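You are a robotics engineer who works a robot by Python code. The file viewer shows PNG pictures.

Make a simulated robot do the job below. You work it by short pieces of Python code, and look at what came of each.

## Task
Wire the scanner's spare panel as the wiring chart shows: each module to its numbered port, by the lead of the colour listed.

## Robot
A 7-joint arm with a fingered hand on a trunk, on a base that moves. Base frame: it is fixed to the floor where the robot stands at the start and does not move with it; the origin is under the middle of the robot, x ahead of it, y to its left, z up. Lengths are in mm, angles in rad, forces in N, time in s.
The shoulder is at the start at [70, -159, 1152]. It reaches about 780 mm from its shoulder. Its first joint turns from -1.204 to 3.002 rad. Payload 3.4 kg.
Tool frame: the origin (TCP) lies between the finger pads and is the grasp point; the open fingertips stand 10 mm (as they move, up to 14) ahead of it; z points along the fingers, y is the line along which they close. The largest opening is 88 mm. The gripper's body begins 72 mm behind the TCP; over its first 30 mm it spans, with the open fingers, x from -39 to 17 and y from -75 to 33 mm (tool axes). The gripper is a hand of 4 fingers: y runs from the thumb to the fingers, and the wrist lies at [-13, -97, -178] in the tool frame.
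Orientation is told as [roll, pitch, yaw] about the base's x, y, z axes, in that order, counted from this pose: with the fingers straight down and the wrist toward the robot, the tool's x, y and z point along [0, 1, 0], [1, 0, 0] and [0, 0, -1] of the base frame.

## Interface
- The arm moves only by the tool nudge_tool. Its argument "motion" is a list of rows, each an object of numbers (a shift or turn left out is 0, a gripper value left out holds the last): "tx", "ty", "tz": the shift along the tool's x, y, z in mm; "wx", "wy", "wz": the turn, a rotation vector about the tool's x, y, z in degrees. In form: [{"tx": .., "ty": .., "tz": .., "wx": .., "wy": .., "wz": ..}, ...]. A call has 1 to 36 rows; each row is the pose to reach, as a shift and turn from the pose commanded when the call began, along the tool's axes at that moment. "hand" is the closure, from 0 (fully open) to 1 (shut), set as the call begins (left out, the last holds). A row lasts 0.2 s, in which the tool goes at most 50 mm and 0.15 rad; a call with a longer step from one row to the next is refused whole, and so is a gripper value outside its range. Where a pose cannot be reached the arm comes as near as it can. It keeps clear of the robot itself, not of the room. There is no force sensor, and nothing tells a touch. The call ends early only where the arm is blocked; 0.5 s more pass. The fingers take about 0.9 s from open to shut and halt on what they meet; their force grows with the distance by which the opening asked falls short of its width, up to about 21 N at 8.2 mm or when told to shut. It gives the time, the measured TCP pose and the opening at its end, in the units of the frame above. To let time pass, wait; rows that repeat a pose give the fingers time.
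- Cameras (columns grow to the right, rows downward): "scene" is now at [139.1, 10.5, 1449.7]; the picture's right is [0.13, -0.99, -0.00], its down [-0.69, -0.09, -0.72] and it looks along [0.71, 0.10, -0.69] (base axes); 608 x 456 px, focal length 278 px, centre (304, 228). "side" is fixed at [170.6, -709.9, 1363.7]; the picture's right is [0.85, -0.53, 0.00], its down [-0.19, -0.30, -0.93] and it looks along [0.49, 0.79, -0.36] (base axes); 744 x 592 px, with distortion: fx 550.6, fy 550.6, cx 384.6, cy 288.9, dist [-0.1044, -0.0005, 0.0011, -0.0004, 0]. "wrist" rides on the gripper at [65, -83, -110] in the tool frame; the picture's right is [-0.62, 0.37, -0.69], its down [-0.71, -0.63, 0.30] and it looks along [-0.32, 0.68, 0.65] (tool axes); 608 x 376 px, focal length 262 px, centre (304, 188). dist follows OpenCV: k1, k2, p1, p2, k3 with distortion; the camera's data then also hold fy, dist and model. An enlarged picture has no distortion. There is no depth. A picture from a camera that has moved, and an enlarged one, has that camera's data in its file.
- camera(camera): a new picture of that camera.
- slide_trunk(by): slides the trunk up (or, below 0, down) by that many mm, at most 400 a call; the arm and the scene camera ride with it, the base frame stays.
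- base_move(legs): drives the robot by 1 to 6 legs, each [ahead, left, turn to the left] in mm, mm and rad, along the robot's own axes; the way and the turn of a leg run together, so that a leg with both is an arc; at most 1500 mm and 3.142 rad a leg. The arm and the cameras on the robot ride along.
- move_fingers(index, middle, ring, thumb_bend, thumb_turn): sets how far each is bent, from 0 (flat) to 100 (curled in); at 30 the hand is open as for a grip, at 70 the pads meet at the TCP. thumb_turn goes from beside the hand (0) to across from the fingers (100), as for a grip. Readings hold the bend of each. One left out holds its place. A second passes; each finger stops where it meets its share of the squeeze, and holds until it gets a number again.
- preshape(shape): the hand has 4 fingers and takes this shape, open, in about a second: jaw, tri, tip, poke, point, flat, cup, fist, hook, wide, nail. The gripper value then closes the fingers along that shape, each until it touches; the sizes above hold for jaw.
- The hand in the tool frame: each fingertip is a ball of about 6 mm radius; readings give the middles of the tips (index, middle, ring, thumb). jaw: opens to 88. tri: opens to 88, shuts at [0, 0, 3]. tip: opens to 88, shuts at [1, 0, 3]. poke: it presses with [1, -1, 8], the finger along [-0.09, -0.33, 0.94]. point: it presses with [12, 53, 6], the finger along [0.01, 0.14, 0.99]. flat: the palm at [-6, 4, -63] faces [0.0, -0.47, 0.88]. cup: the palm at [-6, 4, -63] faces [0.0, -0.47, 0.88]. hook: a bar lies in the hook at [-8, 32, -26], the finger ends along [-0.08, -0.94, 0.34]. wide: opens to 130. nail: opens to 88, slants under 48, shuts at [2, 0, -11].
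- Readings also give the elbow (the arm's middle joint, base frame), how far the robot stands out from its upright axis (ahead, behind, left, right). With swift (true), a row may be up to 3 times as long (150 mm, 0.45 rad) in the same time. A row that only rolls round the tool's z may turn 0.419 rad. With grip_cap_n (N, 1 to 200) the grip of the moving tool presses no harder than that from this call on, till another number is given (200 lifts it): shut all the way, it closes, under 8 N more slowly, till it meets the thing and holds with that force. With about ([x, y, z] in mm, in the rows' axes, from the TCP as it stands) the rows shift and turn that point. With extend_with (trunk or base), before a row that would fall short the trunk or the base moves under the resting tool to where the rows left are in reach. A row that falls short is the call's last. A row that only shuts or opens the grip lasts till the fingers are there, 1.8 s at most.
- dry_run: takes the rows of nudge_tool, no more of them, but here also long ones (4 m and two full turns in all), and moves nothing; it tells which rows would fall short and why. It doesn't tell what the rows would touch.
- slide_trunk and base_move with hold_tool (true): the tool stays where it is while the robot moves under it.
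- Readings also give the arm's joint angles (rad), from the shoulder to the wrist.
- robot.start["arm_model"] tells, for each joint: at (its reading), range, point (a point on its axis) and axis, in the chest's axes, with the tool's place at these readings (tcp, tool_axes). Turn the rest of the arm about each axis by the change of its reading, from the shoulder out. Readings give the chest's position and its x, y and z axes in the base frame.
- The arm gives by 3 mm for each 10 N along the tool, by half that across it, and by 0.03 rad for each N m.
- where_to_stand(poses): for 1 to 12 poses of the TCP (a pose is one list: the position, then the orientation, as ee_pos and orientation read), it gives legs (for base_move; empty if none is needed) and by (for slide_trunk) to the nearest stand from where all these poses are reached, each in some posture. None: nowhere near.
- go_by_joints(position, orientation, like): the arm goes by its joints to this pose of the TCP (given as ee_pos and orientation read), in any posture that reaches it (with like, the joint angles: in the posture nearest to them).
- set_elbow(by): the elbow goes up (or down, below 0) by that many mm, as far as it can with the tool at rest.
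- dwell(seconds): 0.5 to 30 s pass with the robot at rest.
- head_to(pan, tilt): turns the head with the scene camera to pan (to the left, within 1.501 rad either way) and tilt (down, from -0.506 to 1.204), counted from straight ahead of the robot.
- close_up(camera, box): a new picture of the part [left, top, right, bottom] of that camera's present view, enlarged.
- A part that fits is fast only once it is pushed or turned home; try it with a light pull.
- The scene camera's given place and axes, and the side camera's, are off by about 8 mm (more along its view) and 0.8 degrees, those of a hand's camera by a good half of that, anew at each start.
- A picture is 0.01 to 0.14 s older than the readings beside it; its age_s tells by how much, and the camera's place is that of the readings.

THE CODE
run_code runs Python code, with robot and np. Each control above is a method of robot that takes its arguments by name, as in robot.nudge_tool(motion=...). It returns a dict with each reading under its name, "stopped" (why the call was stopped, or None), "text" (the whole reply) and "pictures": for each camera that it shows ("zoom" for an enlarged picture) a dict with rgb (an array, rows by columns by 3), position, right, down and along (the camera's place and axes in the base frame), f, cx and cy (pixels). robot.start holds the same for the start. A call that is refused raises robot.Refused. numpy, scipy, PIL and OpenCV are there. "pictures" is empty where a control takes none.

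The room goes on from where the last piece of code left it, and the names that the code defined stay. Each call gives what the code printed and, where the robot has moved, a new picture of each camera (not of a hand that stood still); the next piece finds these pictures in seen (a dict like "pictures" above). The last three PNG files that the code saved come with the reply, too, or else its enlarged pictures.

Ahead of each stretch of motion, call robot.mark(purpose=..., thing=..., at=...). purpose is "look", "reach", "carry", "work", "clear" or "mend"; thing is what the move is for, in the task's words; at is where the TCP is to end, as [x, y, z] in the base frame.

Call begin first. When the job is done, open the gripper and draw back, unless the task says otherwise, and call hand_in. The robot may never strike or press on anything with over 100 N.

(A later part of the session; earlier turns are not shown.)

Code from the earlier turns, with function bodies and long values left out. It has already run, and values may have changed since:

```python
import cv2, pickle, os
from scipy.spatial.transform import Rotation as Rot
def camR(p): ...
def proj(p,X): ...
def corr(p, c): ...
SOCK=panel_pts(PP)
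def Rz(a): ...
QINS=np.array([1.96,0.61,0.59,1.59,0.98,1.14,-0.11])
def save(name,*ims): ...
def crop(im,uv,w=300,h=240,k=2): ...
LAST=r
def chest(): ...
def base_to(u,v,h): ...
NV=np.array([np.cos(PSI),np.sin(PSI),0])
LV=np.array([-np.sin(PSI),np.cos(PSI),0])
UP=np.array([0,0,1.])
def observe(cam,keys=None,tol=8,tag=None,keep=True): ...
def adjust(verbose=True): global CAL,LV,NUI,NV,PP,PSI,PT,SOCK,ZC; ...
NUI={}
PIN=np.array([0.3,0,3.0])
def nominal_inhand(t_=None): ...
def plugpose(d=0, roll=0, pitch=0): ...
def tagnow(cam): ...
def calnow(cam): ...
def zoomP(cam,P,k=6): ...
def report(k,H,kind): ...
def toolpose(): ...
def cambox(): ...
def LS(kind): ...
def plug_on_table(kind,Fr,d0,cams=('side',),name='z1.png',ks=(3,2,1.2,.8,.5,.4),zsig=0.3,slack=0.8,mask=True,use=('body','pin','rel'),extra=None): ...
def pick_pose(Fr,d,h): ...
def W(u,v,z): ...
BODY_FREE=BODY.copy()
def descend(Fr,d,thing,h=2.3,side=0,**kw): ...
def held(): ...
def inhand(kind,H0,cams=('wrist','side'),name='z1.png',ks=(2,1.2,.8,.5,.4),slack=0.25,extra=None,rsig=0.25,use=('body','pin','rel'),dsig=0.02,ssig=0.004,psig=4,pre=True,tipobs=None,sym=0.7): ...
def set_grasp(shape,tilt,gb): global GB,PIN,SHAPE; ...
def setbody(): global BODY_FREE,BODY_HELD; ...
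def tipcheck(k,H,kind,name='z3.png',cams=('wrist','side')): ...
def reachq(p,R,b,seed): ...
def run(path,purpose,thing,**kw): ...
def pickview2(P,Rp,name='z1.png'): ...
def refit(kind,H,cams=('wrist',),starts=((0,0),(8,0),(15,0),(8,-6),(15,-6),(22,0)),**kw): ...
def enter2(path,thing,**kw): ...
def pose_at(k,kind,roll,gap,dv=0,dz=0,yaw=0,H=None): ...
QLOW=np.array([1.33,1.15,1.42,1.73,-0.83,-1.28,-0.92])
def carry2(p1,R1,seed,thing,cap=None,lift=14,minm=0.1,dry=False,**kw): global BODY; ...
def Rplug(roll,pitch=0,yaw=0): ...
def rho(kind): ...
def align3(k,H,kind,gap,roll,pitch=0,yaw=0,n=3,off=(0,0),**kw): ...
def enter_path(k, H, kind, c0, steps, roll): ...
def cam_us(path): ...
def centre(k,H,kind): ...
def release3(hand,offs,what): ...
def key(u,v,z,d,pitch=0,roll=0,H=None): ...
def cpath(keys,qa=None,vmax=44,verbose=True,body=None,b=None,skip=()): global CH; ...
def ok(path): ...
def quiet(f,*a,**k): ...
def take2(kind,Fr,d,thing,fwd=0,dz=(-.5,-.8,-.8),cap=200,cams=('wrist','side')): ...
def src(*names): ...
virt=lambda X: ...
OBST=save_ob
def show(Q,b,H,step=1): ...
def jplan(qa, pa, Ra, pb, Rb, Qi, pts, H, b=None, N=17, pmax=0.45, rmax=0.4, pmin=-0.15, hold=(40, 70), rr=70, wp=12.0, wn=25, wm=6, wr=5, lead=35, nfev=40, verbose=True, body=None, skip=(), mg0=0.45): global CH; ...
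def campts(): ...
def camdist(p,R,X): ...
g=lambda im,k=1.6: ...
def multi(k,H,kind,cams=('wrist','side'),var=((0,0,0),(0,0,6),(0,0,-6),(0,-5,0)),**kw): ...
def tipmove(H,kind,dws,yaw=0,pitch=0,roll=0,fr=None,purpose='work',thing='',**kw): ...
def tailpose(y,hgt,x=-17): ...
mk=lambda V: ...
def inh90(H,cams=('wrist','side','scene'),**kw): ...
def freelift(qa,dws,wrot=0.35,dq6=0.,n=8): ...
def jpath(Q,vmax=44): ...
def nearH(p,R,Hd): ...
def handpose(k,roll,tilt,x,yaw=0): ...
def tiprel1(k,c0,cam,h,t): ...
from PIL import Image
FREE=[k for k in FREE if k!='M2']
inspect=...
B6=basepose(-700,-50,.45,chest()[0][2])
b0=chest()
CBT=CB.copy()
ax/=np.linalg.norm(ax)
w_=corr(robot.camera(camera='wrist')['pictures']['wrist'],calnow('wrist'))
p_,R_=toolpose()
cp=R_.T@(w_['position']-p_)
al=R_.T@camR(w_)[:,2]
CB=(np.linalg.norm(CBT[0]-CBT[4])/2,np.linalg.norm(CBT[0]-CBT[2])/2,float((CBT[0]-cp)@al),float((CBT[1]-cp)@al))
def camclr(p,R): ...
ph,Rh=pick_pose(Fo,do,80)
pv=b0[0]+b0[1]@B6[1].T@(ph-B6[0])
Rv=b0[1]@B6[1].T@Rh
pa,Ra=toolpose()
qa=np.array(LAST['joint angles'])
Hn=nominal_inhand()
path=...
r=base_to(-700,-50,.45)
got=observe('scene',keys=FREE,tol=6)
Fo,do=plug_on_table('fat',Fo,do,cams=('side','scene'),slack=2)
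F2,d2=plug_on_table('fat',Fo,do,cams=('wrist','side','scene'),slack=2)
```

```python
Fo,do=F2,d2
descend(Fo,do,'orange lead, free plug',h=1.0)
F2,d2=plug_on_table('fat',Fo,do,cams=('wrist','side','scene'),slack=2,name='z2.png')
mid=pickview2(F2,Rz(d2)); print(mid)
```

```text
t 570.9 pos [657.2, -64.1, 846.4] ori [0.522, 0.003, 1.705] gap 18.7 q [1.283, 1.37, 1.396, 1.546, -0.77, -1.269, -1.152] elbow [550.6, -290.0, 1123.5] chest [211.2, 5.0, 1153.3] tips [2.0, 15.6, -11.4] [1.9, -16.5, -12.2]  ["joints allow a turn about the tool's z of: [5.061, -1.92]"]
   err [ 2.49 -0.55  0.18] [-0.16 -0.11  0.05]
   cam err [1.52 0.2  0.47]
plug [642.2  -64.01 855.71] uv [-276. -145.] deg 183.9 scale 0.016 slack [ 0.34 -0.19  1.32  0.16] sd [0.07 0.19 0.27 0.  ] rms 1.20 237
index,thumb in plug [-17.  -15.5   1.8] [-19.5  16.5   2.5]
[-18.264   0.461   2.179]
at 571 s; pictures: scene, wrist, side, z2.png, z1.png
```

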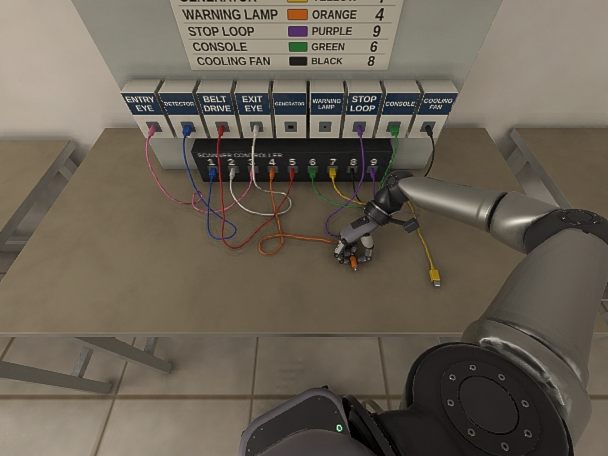

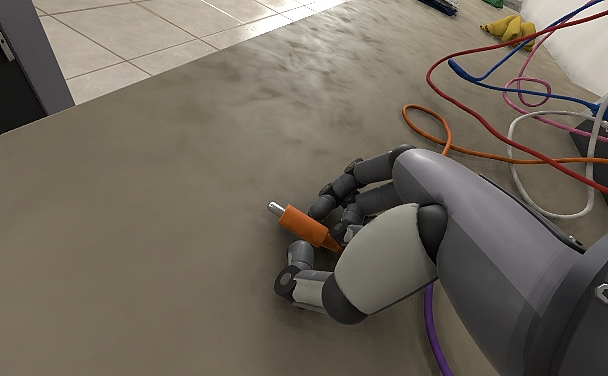

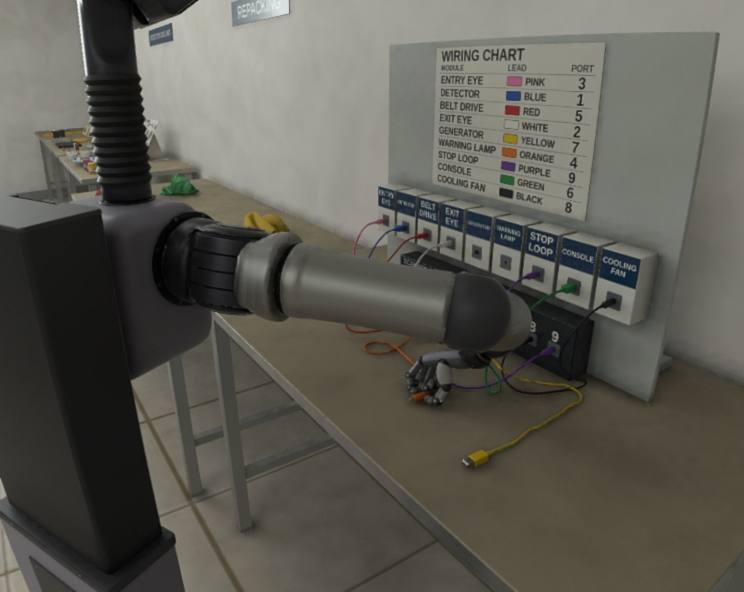

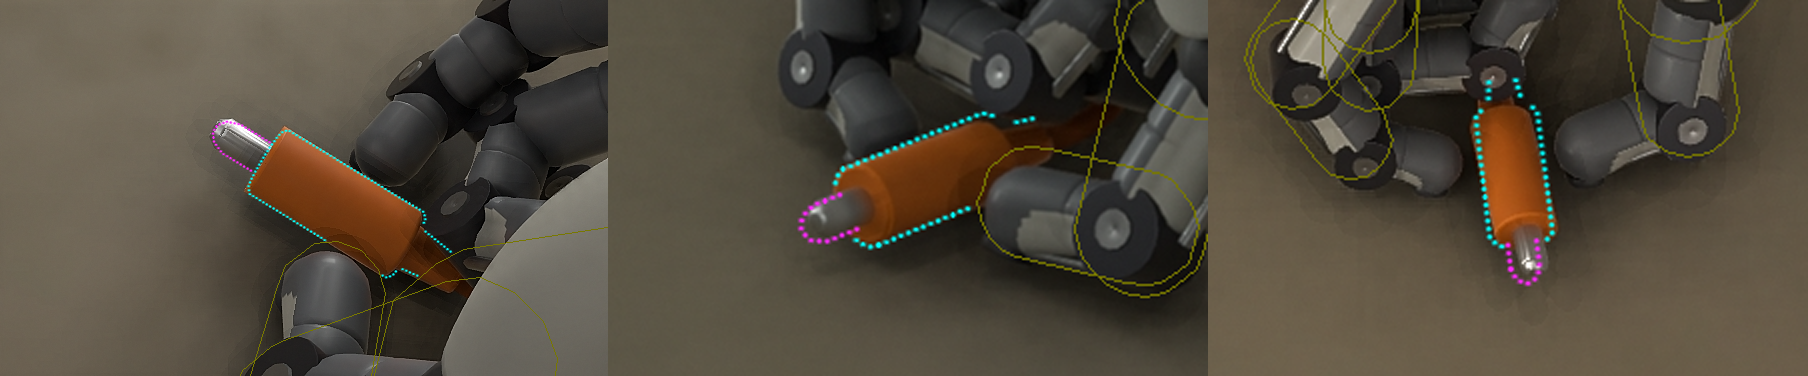

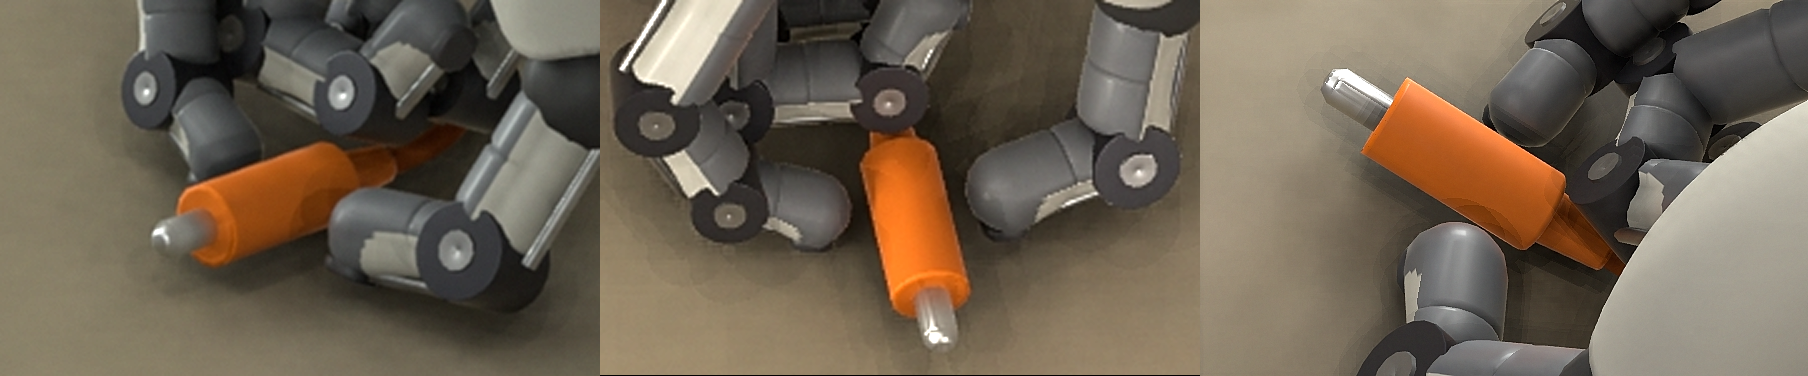

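```python
H=take2('fat',F2,d2,'orange lead, free plug',fwd=-0.3,dz=(-.4,-.5,-.3),cap=8,cams=('wrist','side','scene'))
print(held())
```

```text
t 572.2 pos [657.7, -64.1, 846.4] ori [0.523, -0.004, 1.705] gap 7.9 q [1.279, 1.37, 1.396, 1.538, -0.759, -1.271, -1.166] elbow [550.6, -290.0, 1123.5] chest [211.0, 5.0, 1153.3] tips [3.5, 8.4, -10.1] [1.4, -11.7, -11.9]  ["joints allow a turn about the tool's z of: [5.061, -1.92]"]
   err [ 1.17 -0.77  0.01] [0.32 0.06 0.11]
inhand [18.6  -4.34 -3.96] roll,pitch,yaw [ 0.  -7.6  5.8] index,thumb in plug [-17.5 -11.    0. ] [-18.1   9.2   0.7] slack [0.49 0.54 0.18 0.09] sd [0.1  0.13 0.17] [0.6 0.2 0.2] rms 0.67 201 dims [26.17  5.91  9.45  2.68]
True
at 572 s; pictures: scene, wrist, side, z3.png
```

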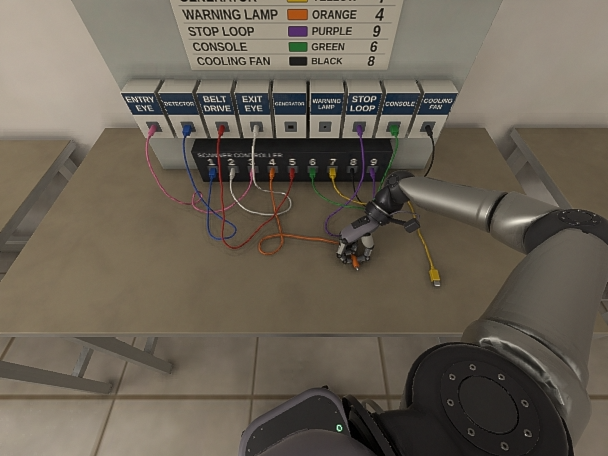

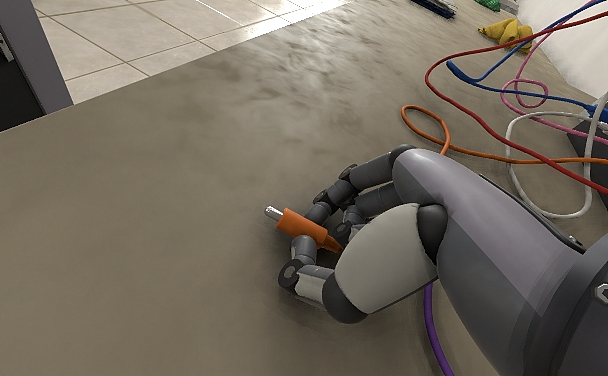

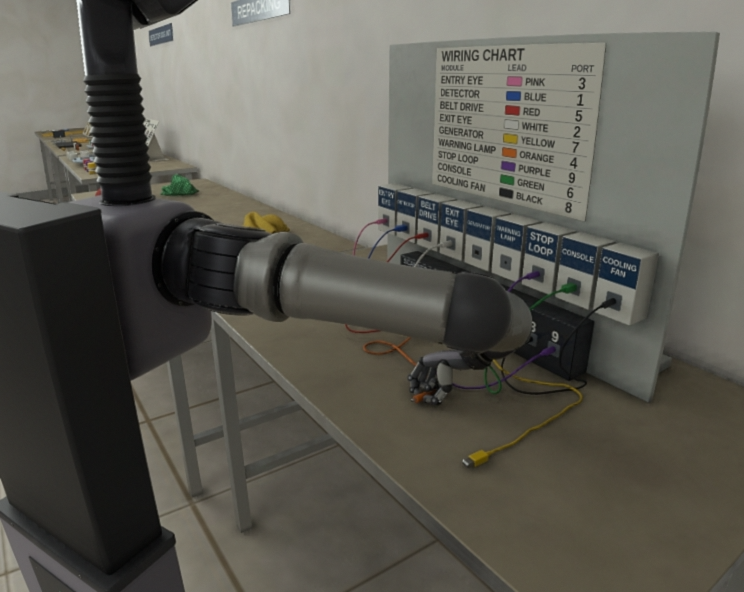

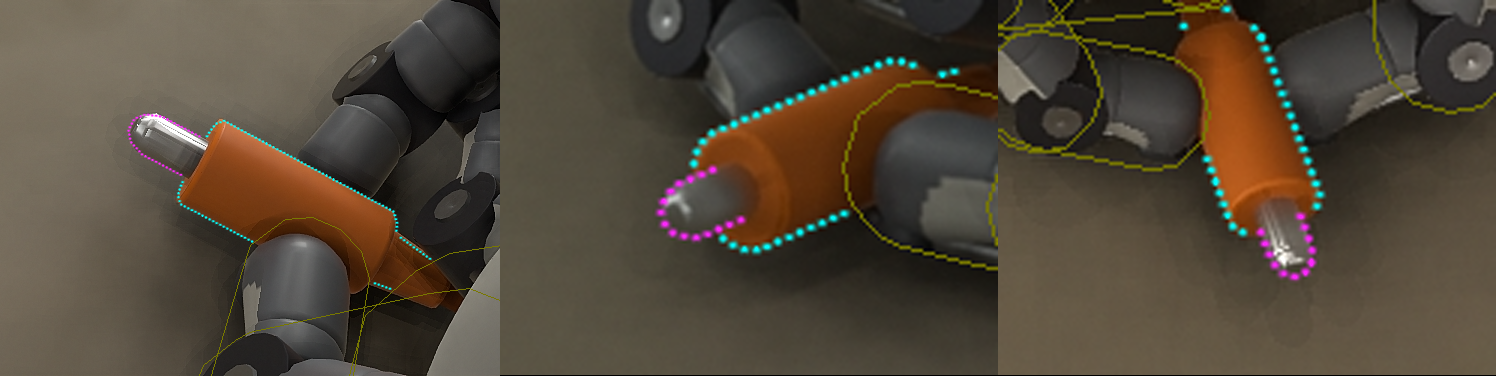

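```python
pa,Ra=toolpose(); qa=np.array(LAST['joint angles'])
Hn=nominal_inhand()
Rb=Rplug(8,0,0)@Hn[1].T; pb=SOCK['M5']-NV*(45+LS('fat')+18)+UP*1-Rb@PIN
m,qb=reachq(pb,Rb,chest(),QINS); print(m,qb.round(2))
Oo=OBST.pop('orange')
pts=[W(-262,-140,900),W(-265,-100,990),W(-210,-60,1055),W(-140,-76,1045)]
for Qi in ([qa,[1.5,1.6,1.45,1.7,-0.6,-1.4,-0.8],[1.6,2.0,1.35,2.0,-0.2,-0.6,-0.4],[1.5,1.8,1.3,2.15,0.2,0.5,-0.3],[1.5,1.1,1.3,2.0,0.8,1.3,-0.2],qb],):
    path=jplan(qa,pa,Ra,pb,Rb,Qi,pts,H,wp=10,lead=45,pmax=.5,rmax=.45,hold=(35,50))
```

```text
0.6060533424648264 [ 2.33  0.62  0.54  1.64  1.54  1.4  -0.15]
rows 30 cost 20.3 len 364 q end [ 2.21  0.75  0.76  1.64  1.39  1.55 -0.17] em [ 2.27  0.69  0.65  1.64  1.47  1.48 -0.16] margin 0.31 sv 0.17 head 208 panel 37 lead 2
   0 [-259. -144.] 862.0 d 188 pitch 7 roll -1 [ 1.29  1.4   1.4   1.57 -0.75 -1.25 -1.15] head 255 lead 2
   3 [-262. -134.] 909.0 d 168 pitch 5 roll -7 [ 1.31  1.64  1.43  1.81 -0.64 -1.   -0.98] head 252 lead 51
   6 [-264. -118.] 952.0 d 150 pitch 12 roll -18 [ 1.35  1.83  1.37  2.02 -0.36 -0.72 -0.99] head 232 lead 79
   9 [-253.  -95.] 996.0 d 139 pitch 24 roll -28 [ 1.57  1.93  1.14  2.14  0.07 -0.52 -1.19] head 210 lead 91
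   12 [-183.  -70.] 1048.0 d 124 pitch 32 roll -33 [ 2.21  1.96  0.69  2.19  0.53 -0.12 -1.55] head 218 lead 78
   15 [-133.  -77.] 1043.0 d 96 pitch 33 roll -17 [ 2.54  1.92  0.53  2.2   0.6   0.43 -1.4 ] head 220 lead 52
   18 [-121.  -76.] 1041.0 d 72 pitch 27 roll 1 [ 2.63  1.64  0.51  2.19  0.83  0.83 -1.13] head 229 lead 53
   21 [-122.  -77.] 1042.0 d 51 pitch 15 roll 13 [ 2.61  1.29  0.54  2.11  1.13  1.1  -0.82] head 228 lead 60
   24 [-126.  -76.] 1042.0 d 29 pitch 6 roll 13 [ 2.51  0.99  0.61  2.01  1.34  1.35 -0.46] head 217 lead 61
   27 [-95. -79.] 1036.0 d 9 pitch 6 roll 8 [ 2.34  0.75  0.65  1.76  1.46  1.48 -0.19] head 211 lead 48
   29 [-72. -80.] 1032.0 d 4 pitch 8 roll 7 [ 2.27  0.69  0.65  1.64  1.47  1.48 -0.16] head 210 lead 42
at 572 s; pictures: none, as the robot has not moved
```

```python
Q1=jplan.Q.copy()
pts=[W(-262,-135,900),W(-255,-70,985),W(-215,0,1045),W(-160,-25,1055),W(-120,-74,1040)]
res=[]
for Qi in (Q1,[qa,[1.5,1.6,1.45,1.7,-0.6,-1.4,-0.8],[1.72,2.13,1.38,1.44,-0.21,-1.41,-0.5],[1.59,2.13,1.28,1.97,-0.22,-0.05,-0.29],[1.37,1.7,1.45,2.04,0.32,1.19,-0.35],[1.7,1.0,1.1,1.9,1.0,1.5,-0.2],qb]):
    path=jplan(qa,pa,Ra,pb,Rb,Qi,pts,H,wp=6,lead=60,pmax=.5,rmax=.45,hold=(35,90)); res.append((path,jplan.Q.copy(),jplan.fn,jplan.em))
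```

```text
rows 32 cost 27.3 len 406 q end [ 2.28  0.68  0.63  1.64  1.48  1.47 -0.16] em [ 2.35  0.6   0.51  1.64  1.57  1.37 -0.15] margin 0.21 sv 0.15 head 183 panel 37 lead 2
   0 [-259. -144.] 862.0 d 188 pitch 6 roll -1 [ 1.28  1.4   1.4   1.57 -0.75 -1.25 -1.15] head 255 lead 2
   3 [-261. -132.] 897.0 d 169 pitch 3 roll -8 [ 1.29  1.63  1.42  1.81 -0.62 -0.95 -1.07] head 252 lead 48
   6 [-260. -121.] 917.0 d 149 pitch 6 roll -18 [ 1.31  1.81  1.31  2.   -0.33 -0.62 -1.16] head 226 lead 67
   9 [-259. -103.] 943.0 d 136 pitch 20 roll -27 [ 1.58  1.91  0.98  2.12  0.17 -0.47 -1.46] head 199 lead 81
   12 [-232.  -32.] 1016.0 d 131 pitch 31 roll -33 [ 2.24  1.94  0.52  2.26  0.64 -0.18 -1.77] head 184 lead 101
   15 [-172.  -25.] 1051.0 d 107 pitch 31 roll -17 [ 2.66  1.86  0.41  2.28  0.78  0.44 -1.58] head 210 lead 98
   18 [-150.  -38.] 1050.0 d 84 pitch 25 roll 1 [ 2.76  1.58  0.39  2.21  1.01  0.76 -1.31] head 224 lead 87
   21 [-150.  -39.] 1050.0 d 63 pitch 14 roll 15 [ 2.7   1.22  0.46  2.13  1.31  0.96 -1.  ] head 220 lead 96
   24 [-152.  -37.] 1050.0 d 42 pitch 4 roll 17 [ 2.61  0.93  0.54  2.05  1.49  1.18 -0.63] head 204 lead 106
   27 [-138.  -52.] 1046.0 d 20 pitch 2 roll 12 [ 2.52  0.72  0.55  1.93  1.58  1.35 -0.29] head 195 lead 88
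   30 [-81. -79.] 1034.0 d 5 pitch 7 roll 7 [ 2.37  0.61  0.51  1.67  1.57  1.38 -0.15] head 195 lead 44
   31 [-72. -80.] 1032.0 d 4 pitch 8 roll 7 [ 2.35  0.6   0.51  1.64  1.57  1.37 -0.15] head 195 lead 42
rows 43 cost 1566.0 len 406 q end [ 2.3   0.66  0.6   1.64  1.5   1.45 -0.16] em [ 1.81  0.91  1.34  1.64  1.09  1.83 -0.27] margin 0.17 sv 0.19 head 189 panel 35 lead -9
   0 [-258. -141.] 866.0 d 189 pitch 7 roll -1 [ 1.29  1.38  1.41  1.56 -0.75 -1.28 -1.13] head 255 lead -2
   3 [-262.  -99.] 973.0 d 184 pitch 12 roll -8 [ 1.43  1.46  1.51  1.7  -0.61 -1.33 -0.88] head 255 lead 51
   6 [-265. -138.] 1059.0 d 172 pitch 24 roll -15 [ 1.49  1.67  1.57  1.73 -0.37 -1.4  -0.67] head 251 lead 95
   9 [-260. -217.] 1044.0 d 151 pitch 37 roll -12 [ 1.44  1.89  1.47  1.66 -0.21 -1.37 -0.63] head 242 lead 100
   12 [-219. -216.] 1042.0 d 128 pitch 40 roll -12 [ 1.44  2.01  1.42  1.79 -0.11 -0.96 -0.56] head 235 lead 84
   15 [-190. -245.] 1018.0 d 101 pitch 39 roll -9 [ 1.44  2.13  1.35  1.93 -0.06 -0.54 -0.54] head 226 lead 62
   18 [-138. -268.] 1056.0 d 84 pitch 40 roll -16 [ 1.59  2.15  1.34  2.05 -0.   -0.05 -0.54] head 224 lead 48
   21 [ -83. -278.] 1046.0 d 60 pitch 41 roll -12 [ 1.66  1.98  1.29  2.05  0.06  0.48 -0.47] head 236 lead 14
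   24 [-105. -255.] 943.0 d 35 pitch 27 roll 0 [ 1.58  1.78  1.17  2.12  0.24  0.97 -0.4 ] head 236 lead 11
   27 [-117. -291.] 889.0 d 14 pitch 15 roll 1 [ 1.55  1.61  1.13  1.99  0.49  1.3  -0.31] head 246 lead 28
   30 [ -96. -205.] 916.0 d 10 pitch 14 roll 9 [ 1.62  1.39  1.21  1.94  0.73  1.43 -0.25] head 249 lead -6
   33 [-135.  -84.] 934.0 d 22 pitch 11 roll 15 [ 1.65  1.22  1.26  2.07  0.87  1.47 -0.24] head 226 lead 15
   36 [-195.    8.] 976.0 d 34 pitch 7 roll 16 [ 1.73  1.    1.35  2.17  1.06  1.62 -0.24] head 189 lead 82
   39 [-107.  -59.] 1037.0 d 13 pitch 10 roll 11 [ 1.83  1.    1.37  1.87  1.08  1.78 -0.26] head 236 lead 69
   42 [-72. -80.] 1032.0 d 4 pitch 8 roll 7 [ 1.81  0.91  1.34  1.64  1.09  1.83 -0.27] head 243 lead 42
   42 [-72. -80.] 1032.0 d 4 pitch 8 roll 7 [ 1.81  0.91  1.34  1.64  1.09  1.83 -0.27] head 243 lead 42
at 572 s; pictures: none, as the robot has not moved
```

```python
path=res[0][0]
if ok(path):
    run(path,'carry','orange lead plug to WARNING LAMP',grip_cap_n=14)
    print(held())
    got=observe('wrist',keys=FREE,tol=6)
    if got: adjust(False); print(NUI.get(tagnow('wrist')))
    H=refit('fat',H,cams=('wrist','side'))
    report('M5',H,'fat')
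```

```text
t 579.3 pos [846.7, 15.0, 1020.1] ori [0.521, 0.135, -1.51] gap 6.3 q [2.313, 0.637, 0.565, 1.635, 1.522, 1.421, -0.154] elbow [587.7, -138.8, 1294.1] chest [211.4, 5.7, 1153.6] tips [3.5, 8.4, -10.1] [1.4, -11.7, -11.9]  ["joints allow a turn about the tool's z of: [3.491, -5.585]"]
   err [ 1.74  0.01 -1.76] [-0.27  0.13 -0.07]
True
wrist579.3 saw ['M4', 'M5']
[-0.301  0.057 -0.413  0.    -0.001 -0.   ]
(0, 0) inhand [18.58 -3.59 -3.71] roll,pitch,yaw [-0.1 -7.1  2.6] index,thumb in plug [-16.9 -11.2   0. ] [-18.6   9.    0.9] 0.50 87
(8, 0) inhand [18.25 -3.02 -2.98] roll,pitch,yaw [-0.1 -3.4 -0.2] index,thumb in plug [-16.3 -11.5  -0.3] [-19.1   8.6   0.5] 0.53 94
(15, 0) inhand [18.67 -3.82 -4.  ] roll,pitch,yaw [-0.4 -7.5  2.9] index,thumb in plug [-17.  -11.4  -0.2] [-18.5   8.8   0.7] 0.46 87
(8, -6) inhand [18.14 -2.85 -2.79] roll,pitch,yaw [-0.6 -2.9 -0.6] index,thumb in plug [-16.3 -11.4  -0.3] [-19.1   8.6   0.6] 0.57 94
(15, -6) inhand [16.94 -0.17 -1.06] roll,pitch,yaw [ 0.2  0.2 -5.9] index,thumb in plug [-15.2 -10.2   1.1] [-20.    9.5   1.5] 0.78 92
(22, 0) inhand [18.03 -3.48 -3.87] roll,pitch,yaw [-0.2 -5.4  1.1] index,thumb in plug [-16.  -11.6  -0.4] [-18.3   8.6   0.4] 0.58 92
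inhand [18.09 -2.81 -2.73] roll,pitch,yaw [-0.4 -2.6 -0.7] index,thumb in plug [-16.2 -11.4  -0.3] [-19.1   8.6   0.5] slack [0. 0.] sd [0.26 0.39 0.5 ] [0.6 0.9 0.7] rms 0.54 92 dims [26.07  5.88  9.41  2.68]
tip from socket (in,left,up) [-43.28   0.28   0.46] face [-52.67   0.47   0.06] yaw left -1.2 pitch up 2.5 roll 7.2
at 579 s; pictures: scene, wrist, side, z1.png
```

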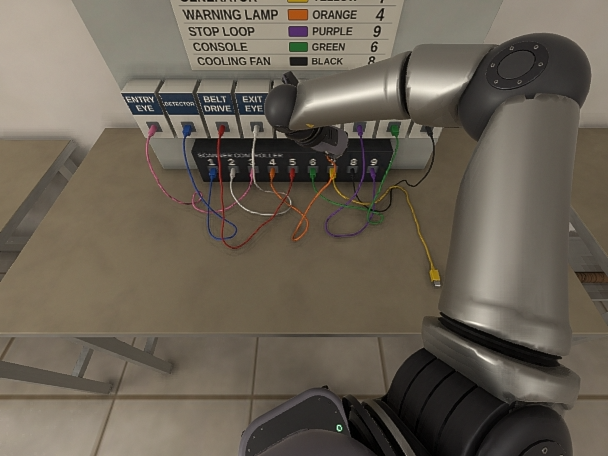

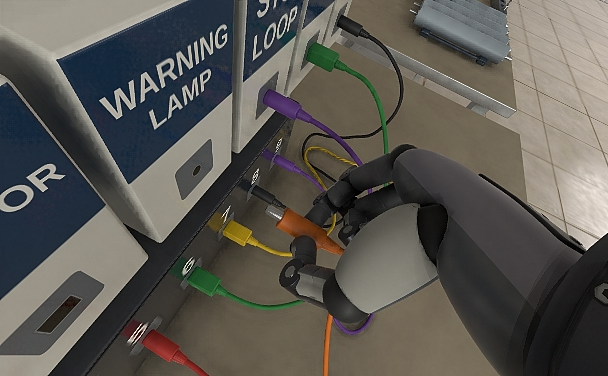

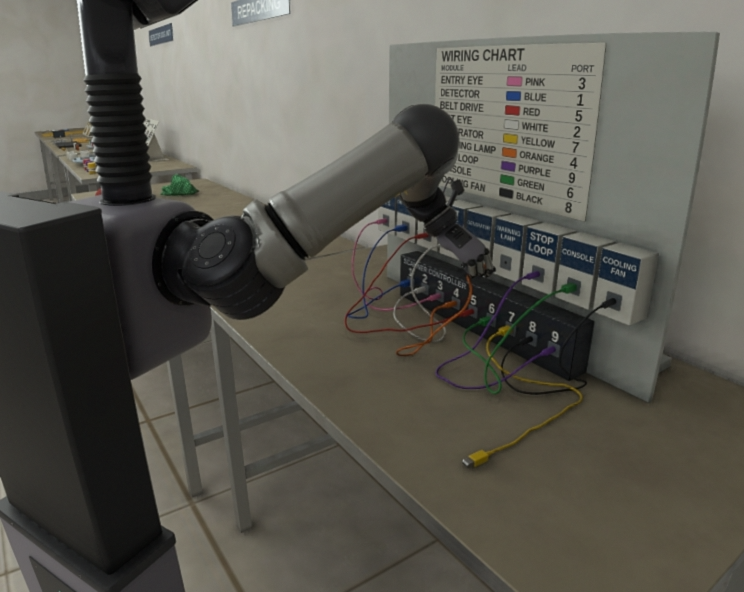

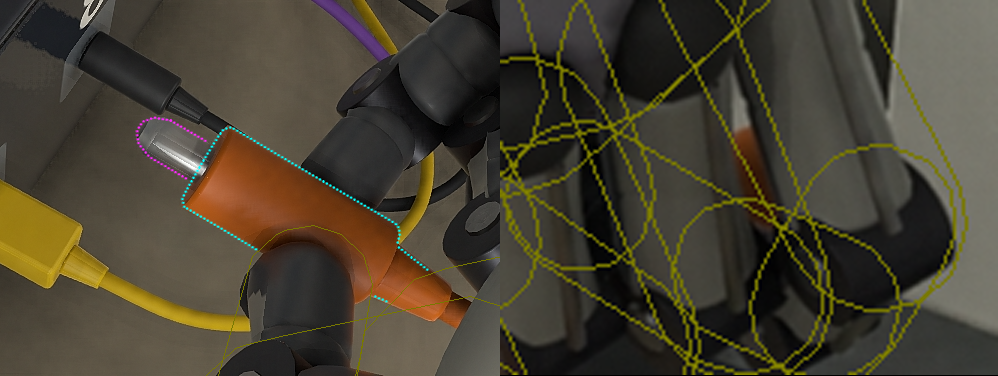

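```python
p_,R_=toolpose(); Pp=p_+R_@H[0]
vw=zoomP('wrist',Pp-8*(R_@H[1][:,0]),6); vs=zoomP('side',Pp-10*NV,6); vc=zoomP('scene',Pp-15*NV,6)
Image.fromarray(vw['rgb']).resize((1216,752),Image.LANCZOS).save('z1.png')
br=lambda im:np.clip(im*1.6,0,255).astype(np.uint8)
save('z2.png',br(crop(vs['rgb'],proj(vs,Pp-10*NV),260,190,2.5)),br(crop(vc['rgb'],proj(vc,Pp-15*NV),260,190,2.5)))
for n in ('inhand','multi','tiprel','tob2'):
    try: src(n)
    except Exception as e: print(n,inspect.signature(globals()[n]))
```

```text
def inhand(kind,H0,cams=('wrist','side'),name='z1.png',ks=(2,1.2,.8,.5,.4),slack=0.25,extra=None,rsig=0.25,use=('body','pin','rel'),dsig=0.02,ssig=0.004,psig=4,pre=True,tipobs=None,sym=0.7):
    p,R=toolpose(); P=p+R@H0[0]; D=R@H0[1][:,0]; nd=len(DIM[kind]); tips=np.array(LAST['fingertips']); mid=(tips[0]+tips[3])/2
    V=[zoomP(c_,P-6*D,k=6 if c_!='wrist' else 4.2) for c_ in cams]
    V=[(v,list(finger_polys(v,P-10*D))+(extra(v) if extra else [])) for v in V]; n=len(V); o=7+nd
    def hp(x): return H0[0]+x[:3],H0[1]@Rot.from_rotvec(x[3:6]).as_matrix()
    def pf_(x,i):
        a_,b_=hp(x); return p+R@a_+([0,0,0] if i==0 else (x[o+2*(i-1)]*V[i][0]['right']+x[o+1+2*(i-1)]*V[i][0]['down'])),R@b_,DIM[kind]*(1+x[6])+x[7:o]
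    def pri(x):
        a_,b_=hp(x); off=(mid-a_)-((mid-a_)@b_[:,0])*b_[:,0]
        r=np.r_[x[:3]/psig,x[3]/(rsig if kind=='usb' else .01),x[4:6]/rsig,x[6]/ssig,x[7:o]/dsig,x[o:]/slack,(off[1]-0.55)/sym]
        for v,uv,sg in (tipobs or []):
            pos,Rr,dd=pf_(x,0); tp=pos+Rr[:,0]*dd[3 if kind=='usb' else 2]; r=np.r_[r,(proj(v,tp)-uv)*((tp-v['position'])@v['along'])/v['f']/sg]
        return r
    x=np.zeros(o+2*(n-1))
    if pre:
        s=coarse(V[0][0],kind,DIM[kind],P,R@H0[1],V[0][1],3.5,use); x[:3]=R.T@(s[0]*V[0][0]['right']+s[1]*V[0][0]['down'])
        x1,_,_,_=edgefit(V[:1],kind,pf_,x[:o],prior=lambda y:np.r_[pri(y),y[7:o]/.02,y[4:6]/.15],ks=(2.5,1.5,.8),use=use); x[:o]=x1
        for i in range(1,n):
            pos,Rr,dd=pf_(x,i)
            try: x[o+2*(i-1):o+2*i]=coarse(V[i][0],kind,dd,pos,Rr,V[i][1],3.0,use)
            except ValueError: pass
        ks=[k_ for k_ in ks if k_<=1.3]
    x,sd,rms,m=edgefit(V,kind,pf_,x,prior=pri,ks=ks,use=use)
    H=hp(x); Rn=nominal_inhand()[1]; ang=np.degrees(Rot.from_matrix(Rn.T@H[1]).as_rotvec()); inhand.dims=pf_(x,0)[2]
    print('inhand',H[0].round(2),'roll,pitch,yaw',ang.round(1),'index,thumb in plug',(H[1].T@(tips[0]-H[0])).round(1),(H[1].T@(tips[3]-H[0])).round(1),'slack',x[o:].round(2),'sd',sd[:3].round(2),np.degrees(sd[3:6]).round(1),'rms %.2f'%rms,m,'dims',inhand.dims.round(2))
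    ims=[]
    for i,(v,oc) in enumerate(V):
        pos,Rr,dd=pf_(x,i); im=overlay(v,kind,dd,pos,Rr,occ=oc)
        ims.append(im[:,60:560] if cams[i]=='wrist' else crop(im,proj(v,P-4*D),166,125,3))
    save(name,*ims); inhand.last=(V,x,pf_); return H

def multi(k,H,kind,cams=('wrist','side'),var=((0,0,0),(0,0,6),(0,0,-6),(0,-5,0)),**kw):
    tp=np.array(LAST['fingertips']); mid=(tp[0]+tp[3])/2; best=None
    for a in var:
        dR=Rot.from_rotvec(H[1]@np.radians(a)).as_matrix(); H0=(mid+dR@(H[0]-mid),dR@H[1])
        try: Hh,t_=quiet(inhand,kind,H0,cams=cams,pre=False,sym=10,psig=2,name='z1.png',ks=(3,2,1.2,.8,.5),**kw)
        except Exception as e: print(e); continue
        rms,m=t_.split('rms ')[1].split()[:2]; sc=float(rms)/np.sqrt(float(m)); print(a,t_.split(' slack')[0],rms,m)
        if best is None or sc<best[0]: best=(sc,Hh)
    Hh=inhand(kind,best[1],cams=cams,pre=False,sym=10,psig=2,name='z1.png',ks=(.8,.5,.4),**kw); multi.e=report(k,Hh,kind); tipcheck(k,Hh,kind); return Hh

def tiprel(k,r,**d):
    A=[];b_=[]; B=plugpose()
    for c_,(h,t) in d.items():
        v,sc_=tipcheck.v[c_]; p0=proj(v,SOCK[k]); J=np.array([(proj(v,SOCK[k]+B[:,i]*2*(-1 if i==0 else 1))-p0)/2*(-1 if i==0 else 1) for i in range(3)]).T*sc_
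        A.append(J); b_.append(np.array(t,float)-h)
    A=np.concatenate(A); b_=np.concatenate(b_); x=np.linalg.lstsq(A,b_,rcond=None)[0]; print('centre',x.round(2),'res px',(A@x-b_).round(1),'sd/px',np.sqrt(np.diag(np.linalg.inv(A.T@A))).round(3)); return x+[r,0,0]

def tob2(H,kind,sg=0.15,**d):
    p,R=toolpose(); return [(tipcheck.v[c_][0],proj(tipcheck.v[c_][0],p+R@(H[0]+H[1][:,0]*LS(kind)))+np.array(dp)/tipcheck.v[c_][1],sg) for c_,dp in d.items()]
at 579 s; pictures: z1.png, z2.png
```

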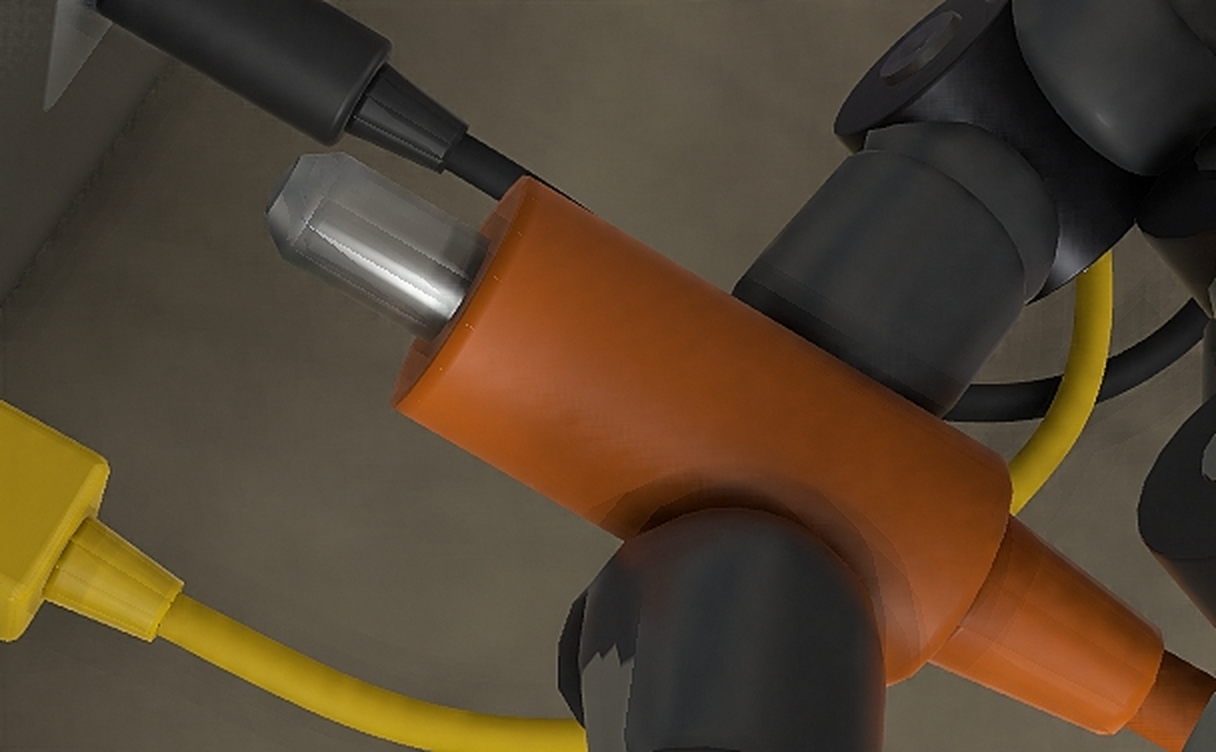

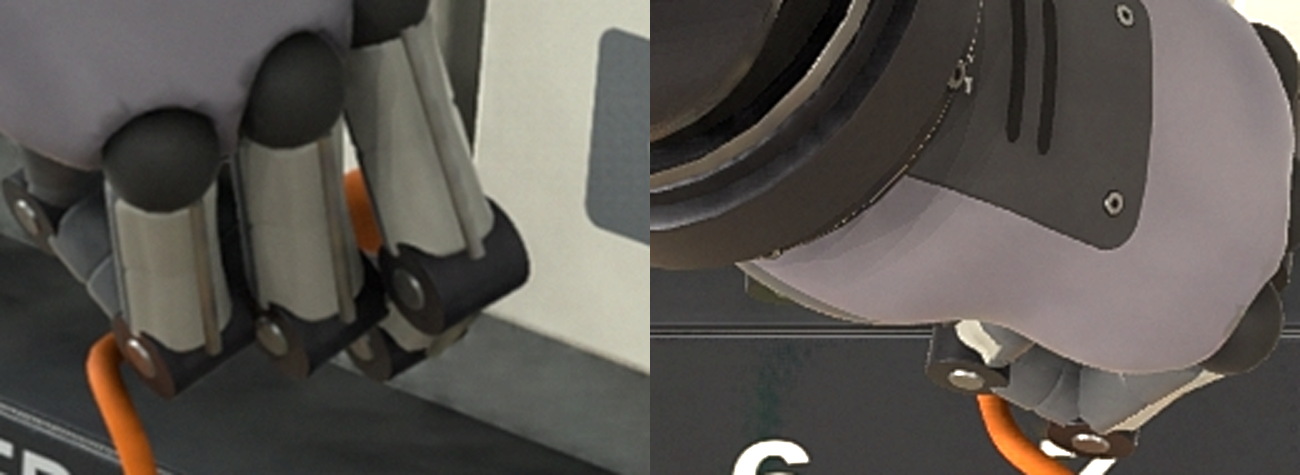

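```python
tips=np.array(LAST['fingertips']); mid=(tips[0]+tips[3])/2; Rn=nominal_inhand()[1]; gb=(H[0]-mid)@H[1][:,0]
HS=[]
for pit,yw in ((0,-3),(4,0),(8,3),(12,6)):
    Rr=Rn@Rot.from_euler('yz',[-pit,yw],degrees=True).as_matrix(); H0=(mid+Rr[:,0]*gb,Rr)
    Hh,t_=quiet(inhand,'fat',H0,cams=('wrist',),rsig=.02,name='z3.png'); print(t_.split(' slack')[0],t_.split('rms')[1][:9]); HS.append(Hh)
    P=p_+R_@Hh[0]; Rp=R_@Hh[1]; ray=(vw['position']-P)/np.linalg.norm(vw['position']-P); print('   face angle %.1f'%np.degrees(np.arcsin(ray@Rp[:,0])),'tip',(plugpose().T@(P+Rp[:,0]*9.4-SOCK['M5'])).round(2))
imw=cv2.resize(vw['rgb'],None,fx=4,fy=4,interpolation=cv2.INTER_CUBIC); ims=cv2.resize(br(vs['rgb']),None,fx=6,fy=6,interpolation=cv2.INTER_CUBIC)
A=np.linspace(0,2*np.pi,60); outs=[]
for Hh,col in zip(HS,((255,0,0),(0,255,0),(0,200,255),(255,0,255))):
    P=p_+R_@Hh[0]; Rp=R_@Hh[1]; C=P+5.855*(np.cos(A)[:,None]*Rp[:,1]+np.sin(A)[:,None]*Rp[:,2])
    i2=imw.copy()
    for q_ in proj(vw,C)*4: cv2.circle(i2,tuple(np.round(q_).astype(int)),1,col,-1)
    c=proj(vw,P)*4; outs.append(i2[int(c[1])-270:int(c[1])+270,int(c[0])-180:int(c[0])+180])
    hull=cv2.convexHull((proj(vs,np.r_[C,C-Rp[:,0]*26])*6*8).astype(np.int32)); cv2.polylines(ims,[hull],True,col,1,cv2.LINE_AA,3)
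save('z1.png',*outs); c=proj(vs,Pp-10*NV)*6; Image.fromarray(ims[int(c[1])-300:int(c[1])+300,int(c[0])-450:int(c[0])+450]).save('z2.png')
```

```text
inhand [17.94 -2.63 -2.54] roll,pitch,yaw [-0.1 -1.1 -1.9] index,thumb in plug [-15.9 -11.6  -0.4] [-19.3   8.4   0.2]  0.63 90 
   face angle -4.1 tip [-43.32  -0.04  -0.08]
inhand [17.79 -3.27 -3.65] roll,pitch,yaw [-0.1 -4.8  0.7] index,thumb in plug [-15.8 -11.5  -0.3] [-18.2   8.7   0.5]  0.58 90 
   face angle 0.6 tip [-44.03   0.84   1.55]
inhand [18.73 -3.88 -4.09] roll,pitch,yaw [ 0.1 -7.7  3.1] index,thumb in plug [-17.  -11.4  -0.1] [-18.6   8.8   0.6]  0.46 84 
   face angle 4.1 tip [-43.49   1.64   2.99]
inhand [18.9  -4.53 -5.01] roll,pitch,yaw [  0.6 -11.4   5.8] index,thumb in plug [-17.4 -11.3   0.2] [-18.    9.    0.8]  0.48 83 
   face angle 8.8 tip [-43.93   2.51   4.6 ]
at 579 s; pictures: z3.png, z1.png, z2.png
```

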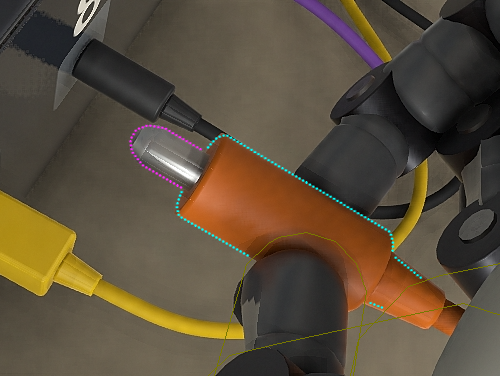

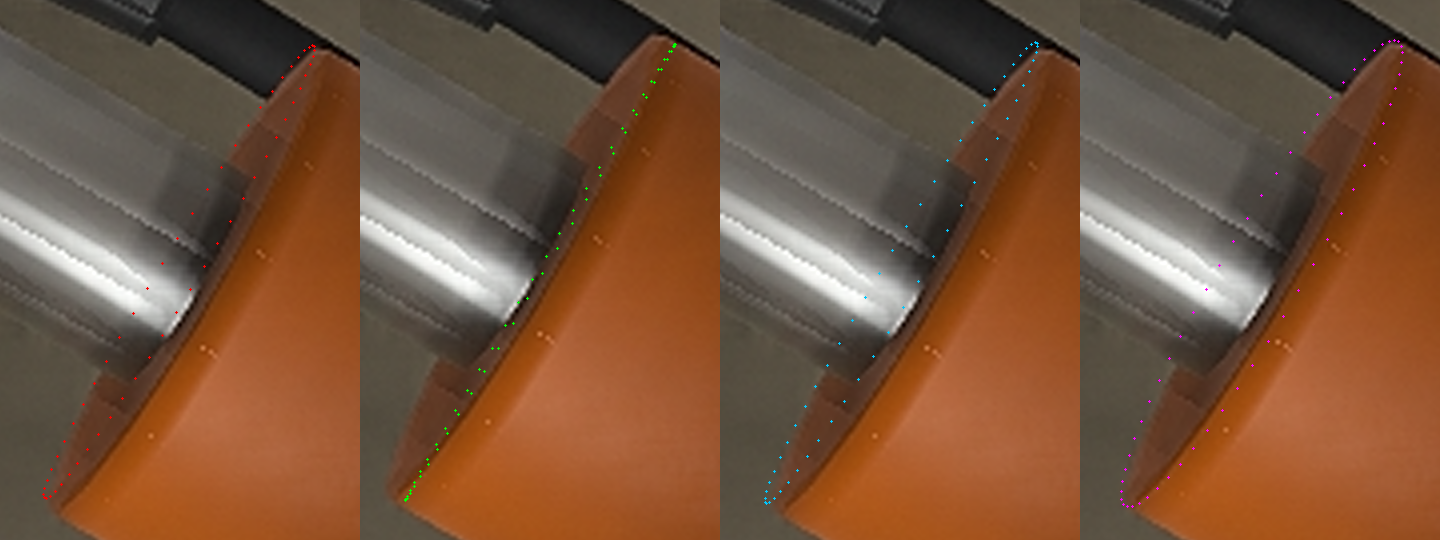

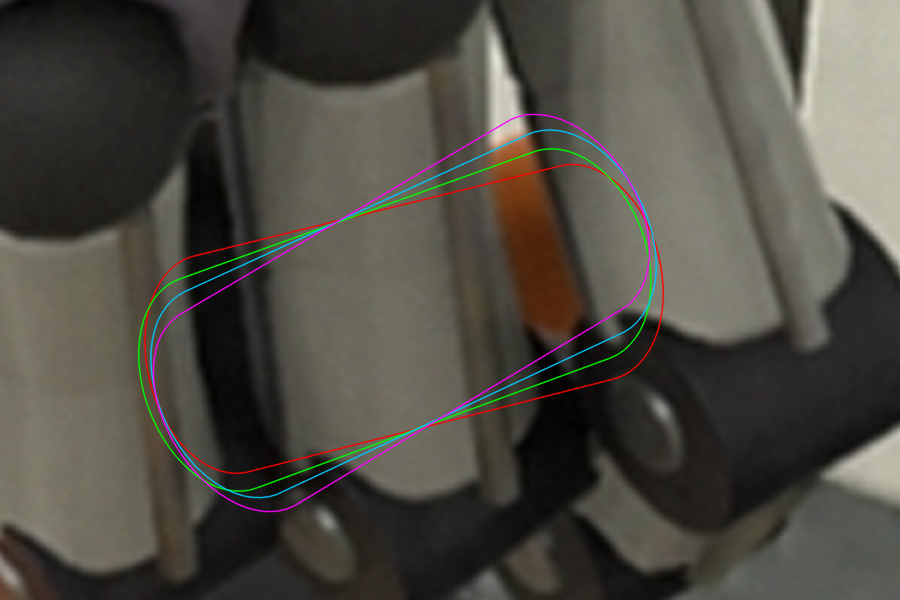

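```python
Rr=Rn@Rot.from_euler('yz',[-10,4.6],degrees=True).as_matrix(); H=inhand('fat',(mid+Rr[:,0]*gb,Rr),cams=('wrist',),rsig=.008,name='z3.png')
report('M5',H,'fat')
robot.mark(purpose='carry',thing='orange lead plug to WARNING LAMP',at=(toolpose()[0]+NV*40).tolist())
align3('M5',H,'fat',3.0,8,pitch=2,n=4,off=(0,.3))
got=observe('wrist',keys=FREE,tol=4)
if got: adjust(False); print(NUI.get(tagnow('wrist')))
H=inhand('fat',H,cams=('wrist',),rsig=.01,pre=False,name='z2.png'); report('M5',H,'fat'); print(centre('M5',H,'fat')); tipcheck('M5',H,'fat',cams=('wrist','side'))
```

```text
inhand [18.76 -4.13 -4.45] roll,pitch,yaw [ 0.4 -9.9  4.7] index,thumb in plug [-17.2 -11.2   0.2] [-18.2   9.1   0.9] slack [] sd [0.23 0.37 0.48] [0.6 0.4 0.3] rms 0.41 84 dims [26.05  5.87  9.41  2.68]
tip from socket (in,left,up) [-43.71   2.05   3.73] face [-52.95   1.53   2.04] yaw left 3.2 pitch up 10.4 roll 7.6
t 580.7 pos [885.9, 17.8, 1020.4] ori [0.378, 0.13, -1.59] gap 6.3 q [2.152, 0.543, 0.63, 1.241, 1.688, 1.485, -0.429] elbow [606.2, -104.1, 1270.7] chest [213.2, 6.4, 1153.7] tips [3.5, 8.4, -10.1] [1.4, -11.7, -11.9]  ["joints allow a turn about the tool's z of: [4.189, -4.887]"]
   err [0.86 3.11 0.64] [ 0.12 -0.15  0.01]
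wrist580.7 saw []
inhand [18.97 -4.3  -4.75] roll,pitch,yaw [  0.4 -10.    4.6] index,thumb in plug [-17.3 -11.4  -0.1] [-18.3   8.9   0.6] slack [] sd [0.23 0.37 0.49] [0.6 0.5 0.3] rms 0.59 84 dims [26.06  5.87  9.41  2.7 ]
tip from socket (in,left,up) [-2.93  0.7   1.  ] face [-12.33   0.78   0.63] yaw left -0.5 pitch up 2.2 roll 7.9
[-5.603  0.726  0.893]
at 581 s; pictures: scene, wrist, side, z2.png, z3.png
```

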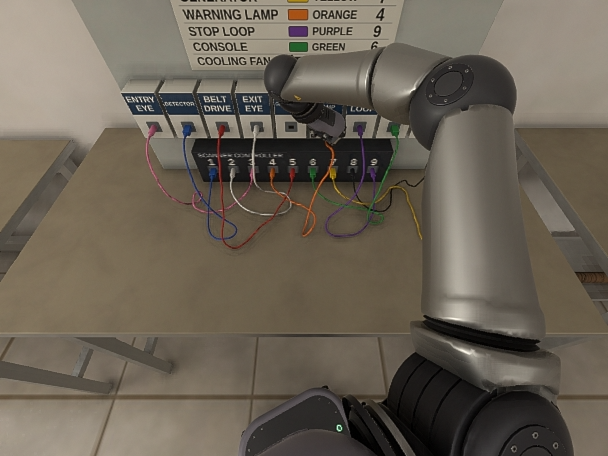

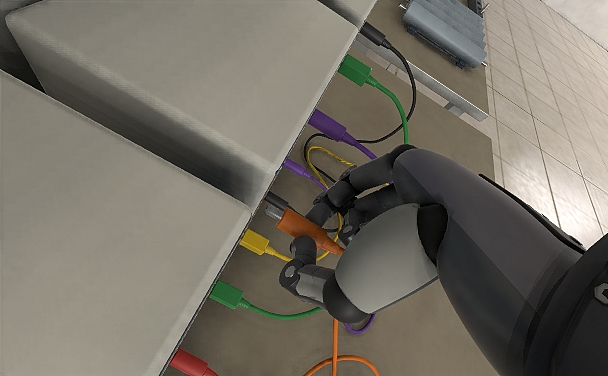

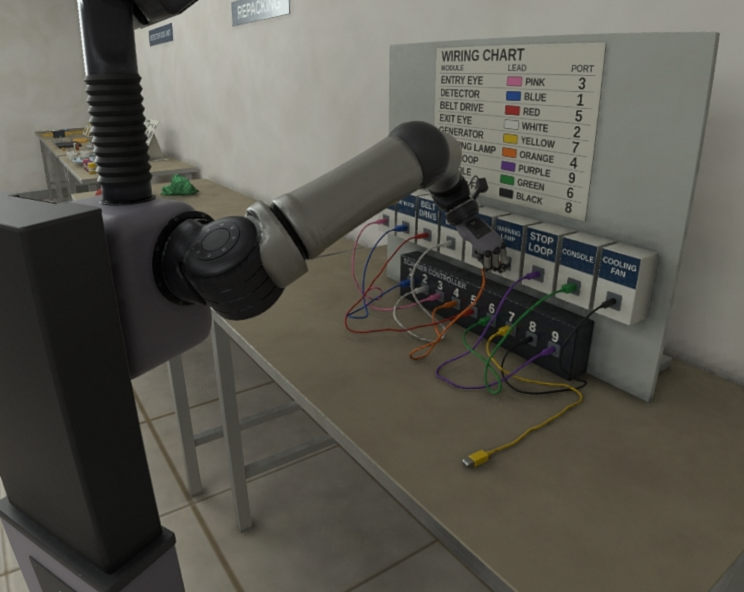

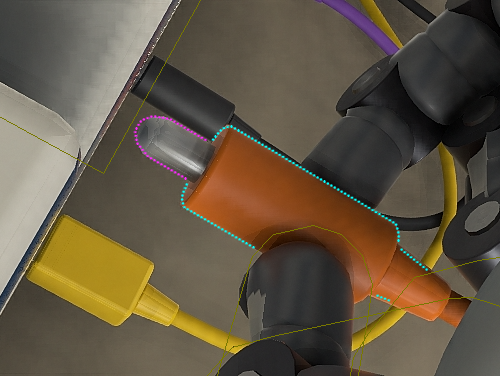

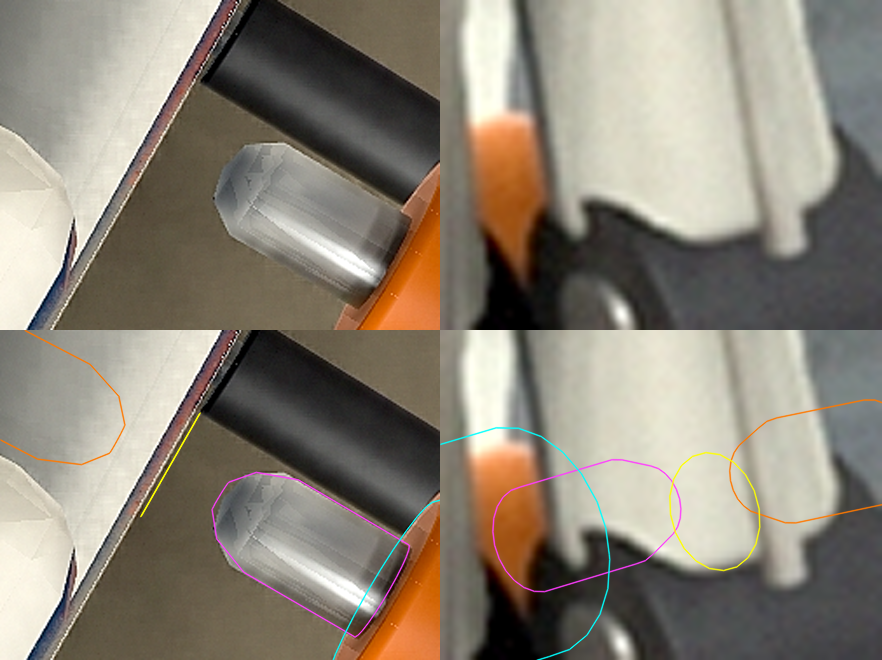

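```python
v=zoomP('wrist',SOCK['M5']-NV*8+LV*8,5); im=cv2.resize(np.clip(v['rgb']*1.6,0,255).astype(np.uint8),None,fx=2,fy=2,interpolation=cv2.INTER_CUBIC)
C=SOCK['P8']+5.9*(np.cos(A)[:,None]*LV+np.sin(A)[:,None]*UP)
cv2.polylines(im,[cv2.convexHull((proj(v,np.r_[C,C-NV*26.1])*2*8).astype(np.int32))],True,(0,255,255),1,cv2.LINE_AA,3)
C=np.array([SOCK['P7']+a_*7.4*LV+b_*5.76*UP for a_ in(-1,1) for b_ in(-1,1)])
cv2.polylines(im,[cv2.convexHull((proj(v,np.r_[C,C-NV*25.8])*2*8).astype(np.int32))],True,(0,255,255),1,cv2.LINE_AA,3)
Image.fromarray(im).save('z1.png'); print(v['f']*2/np.linalg.norm(SOCK['P8']-v['position']),'px/mm')
```

```text
8.874354440589274 px/mm
at 581 s; pictures: z1.png
```

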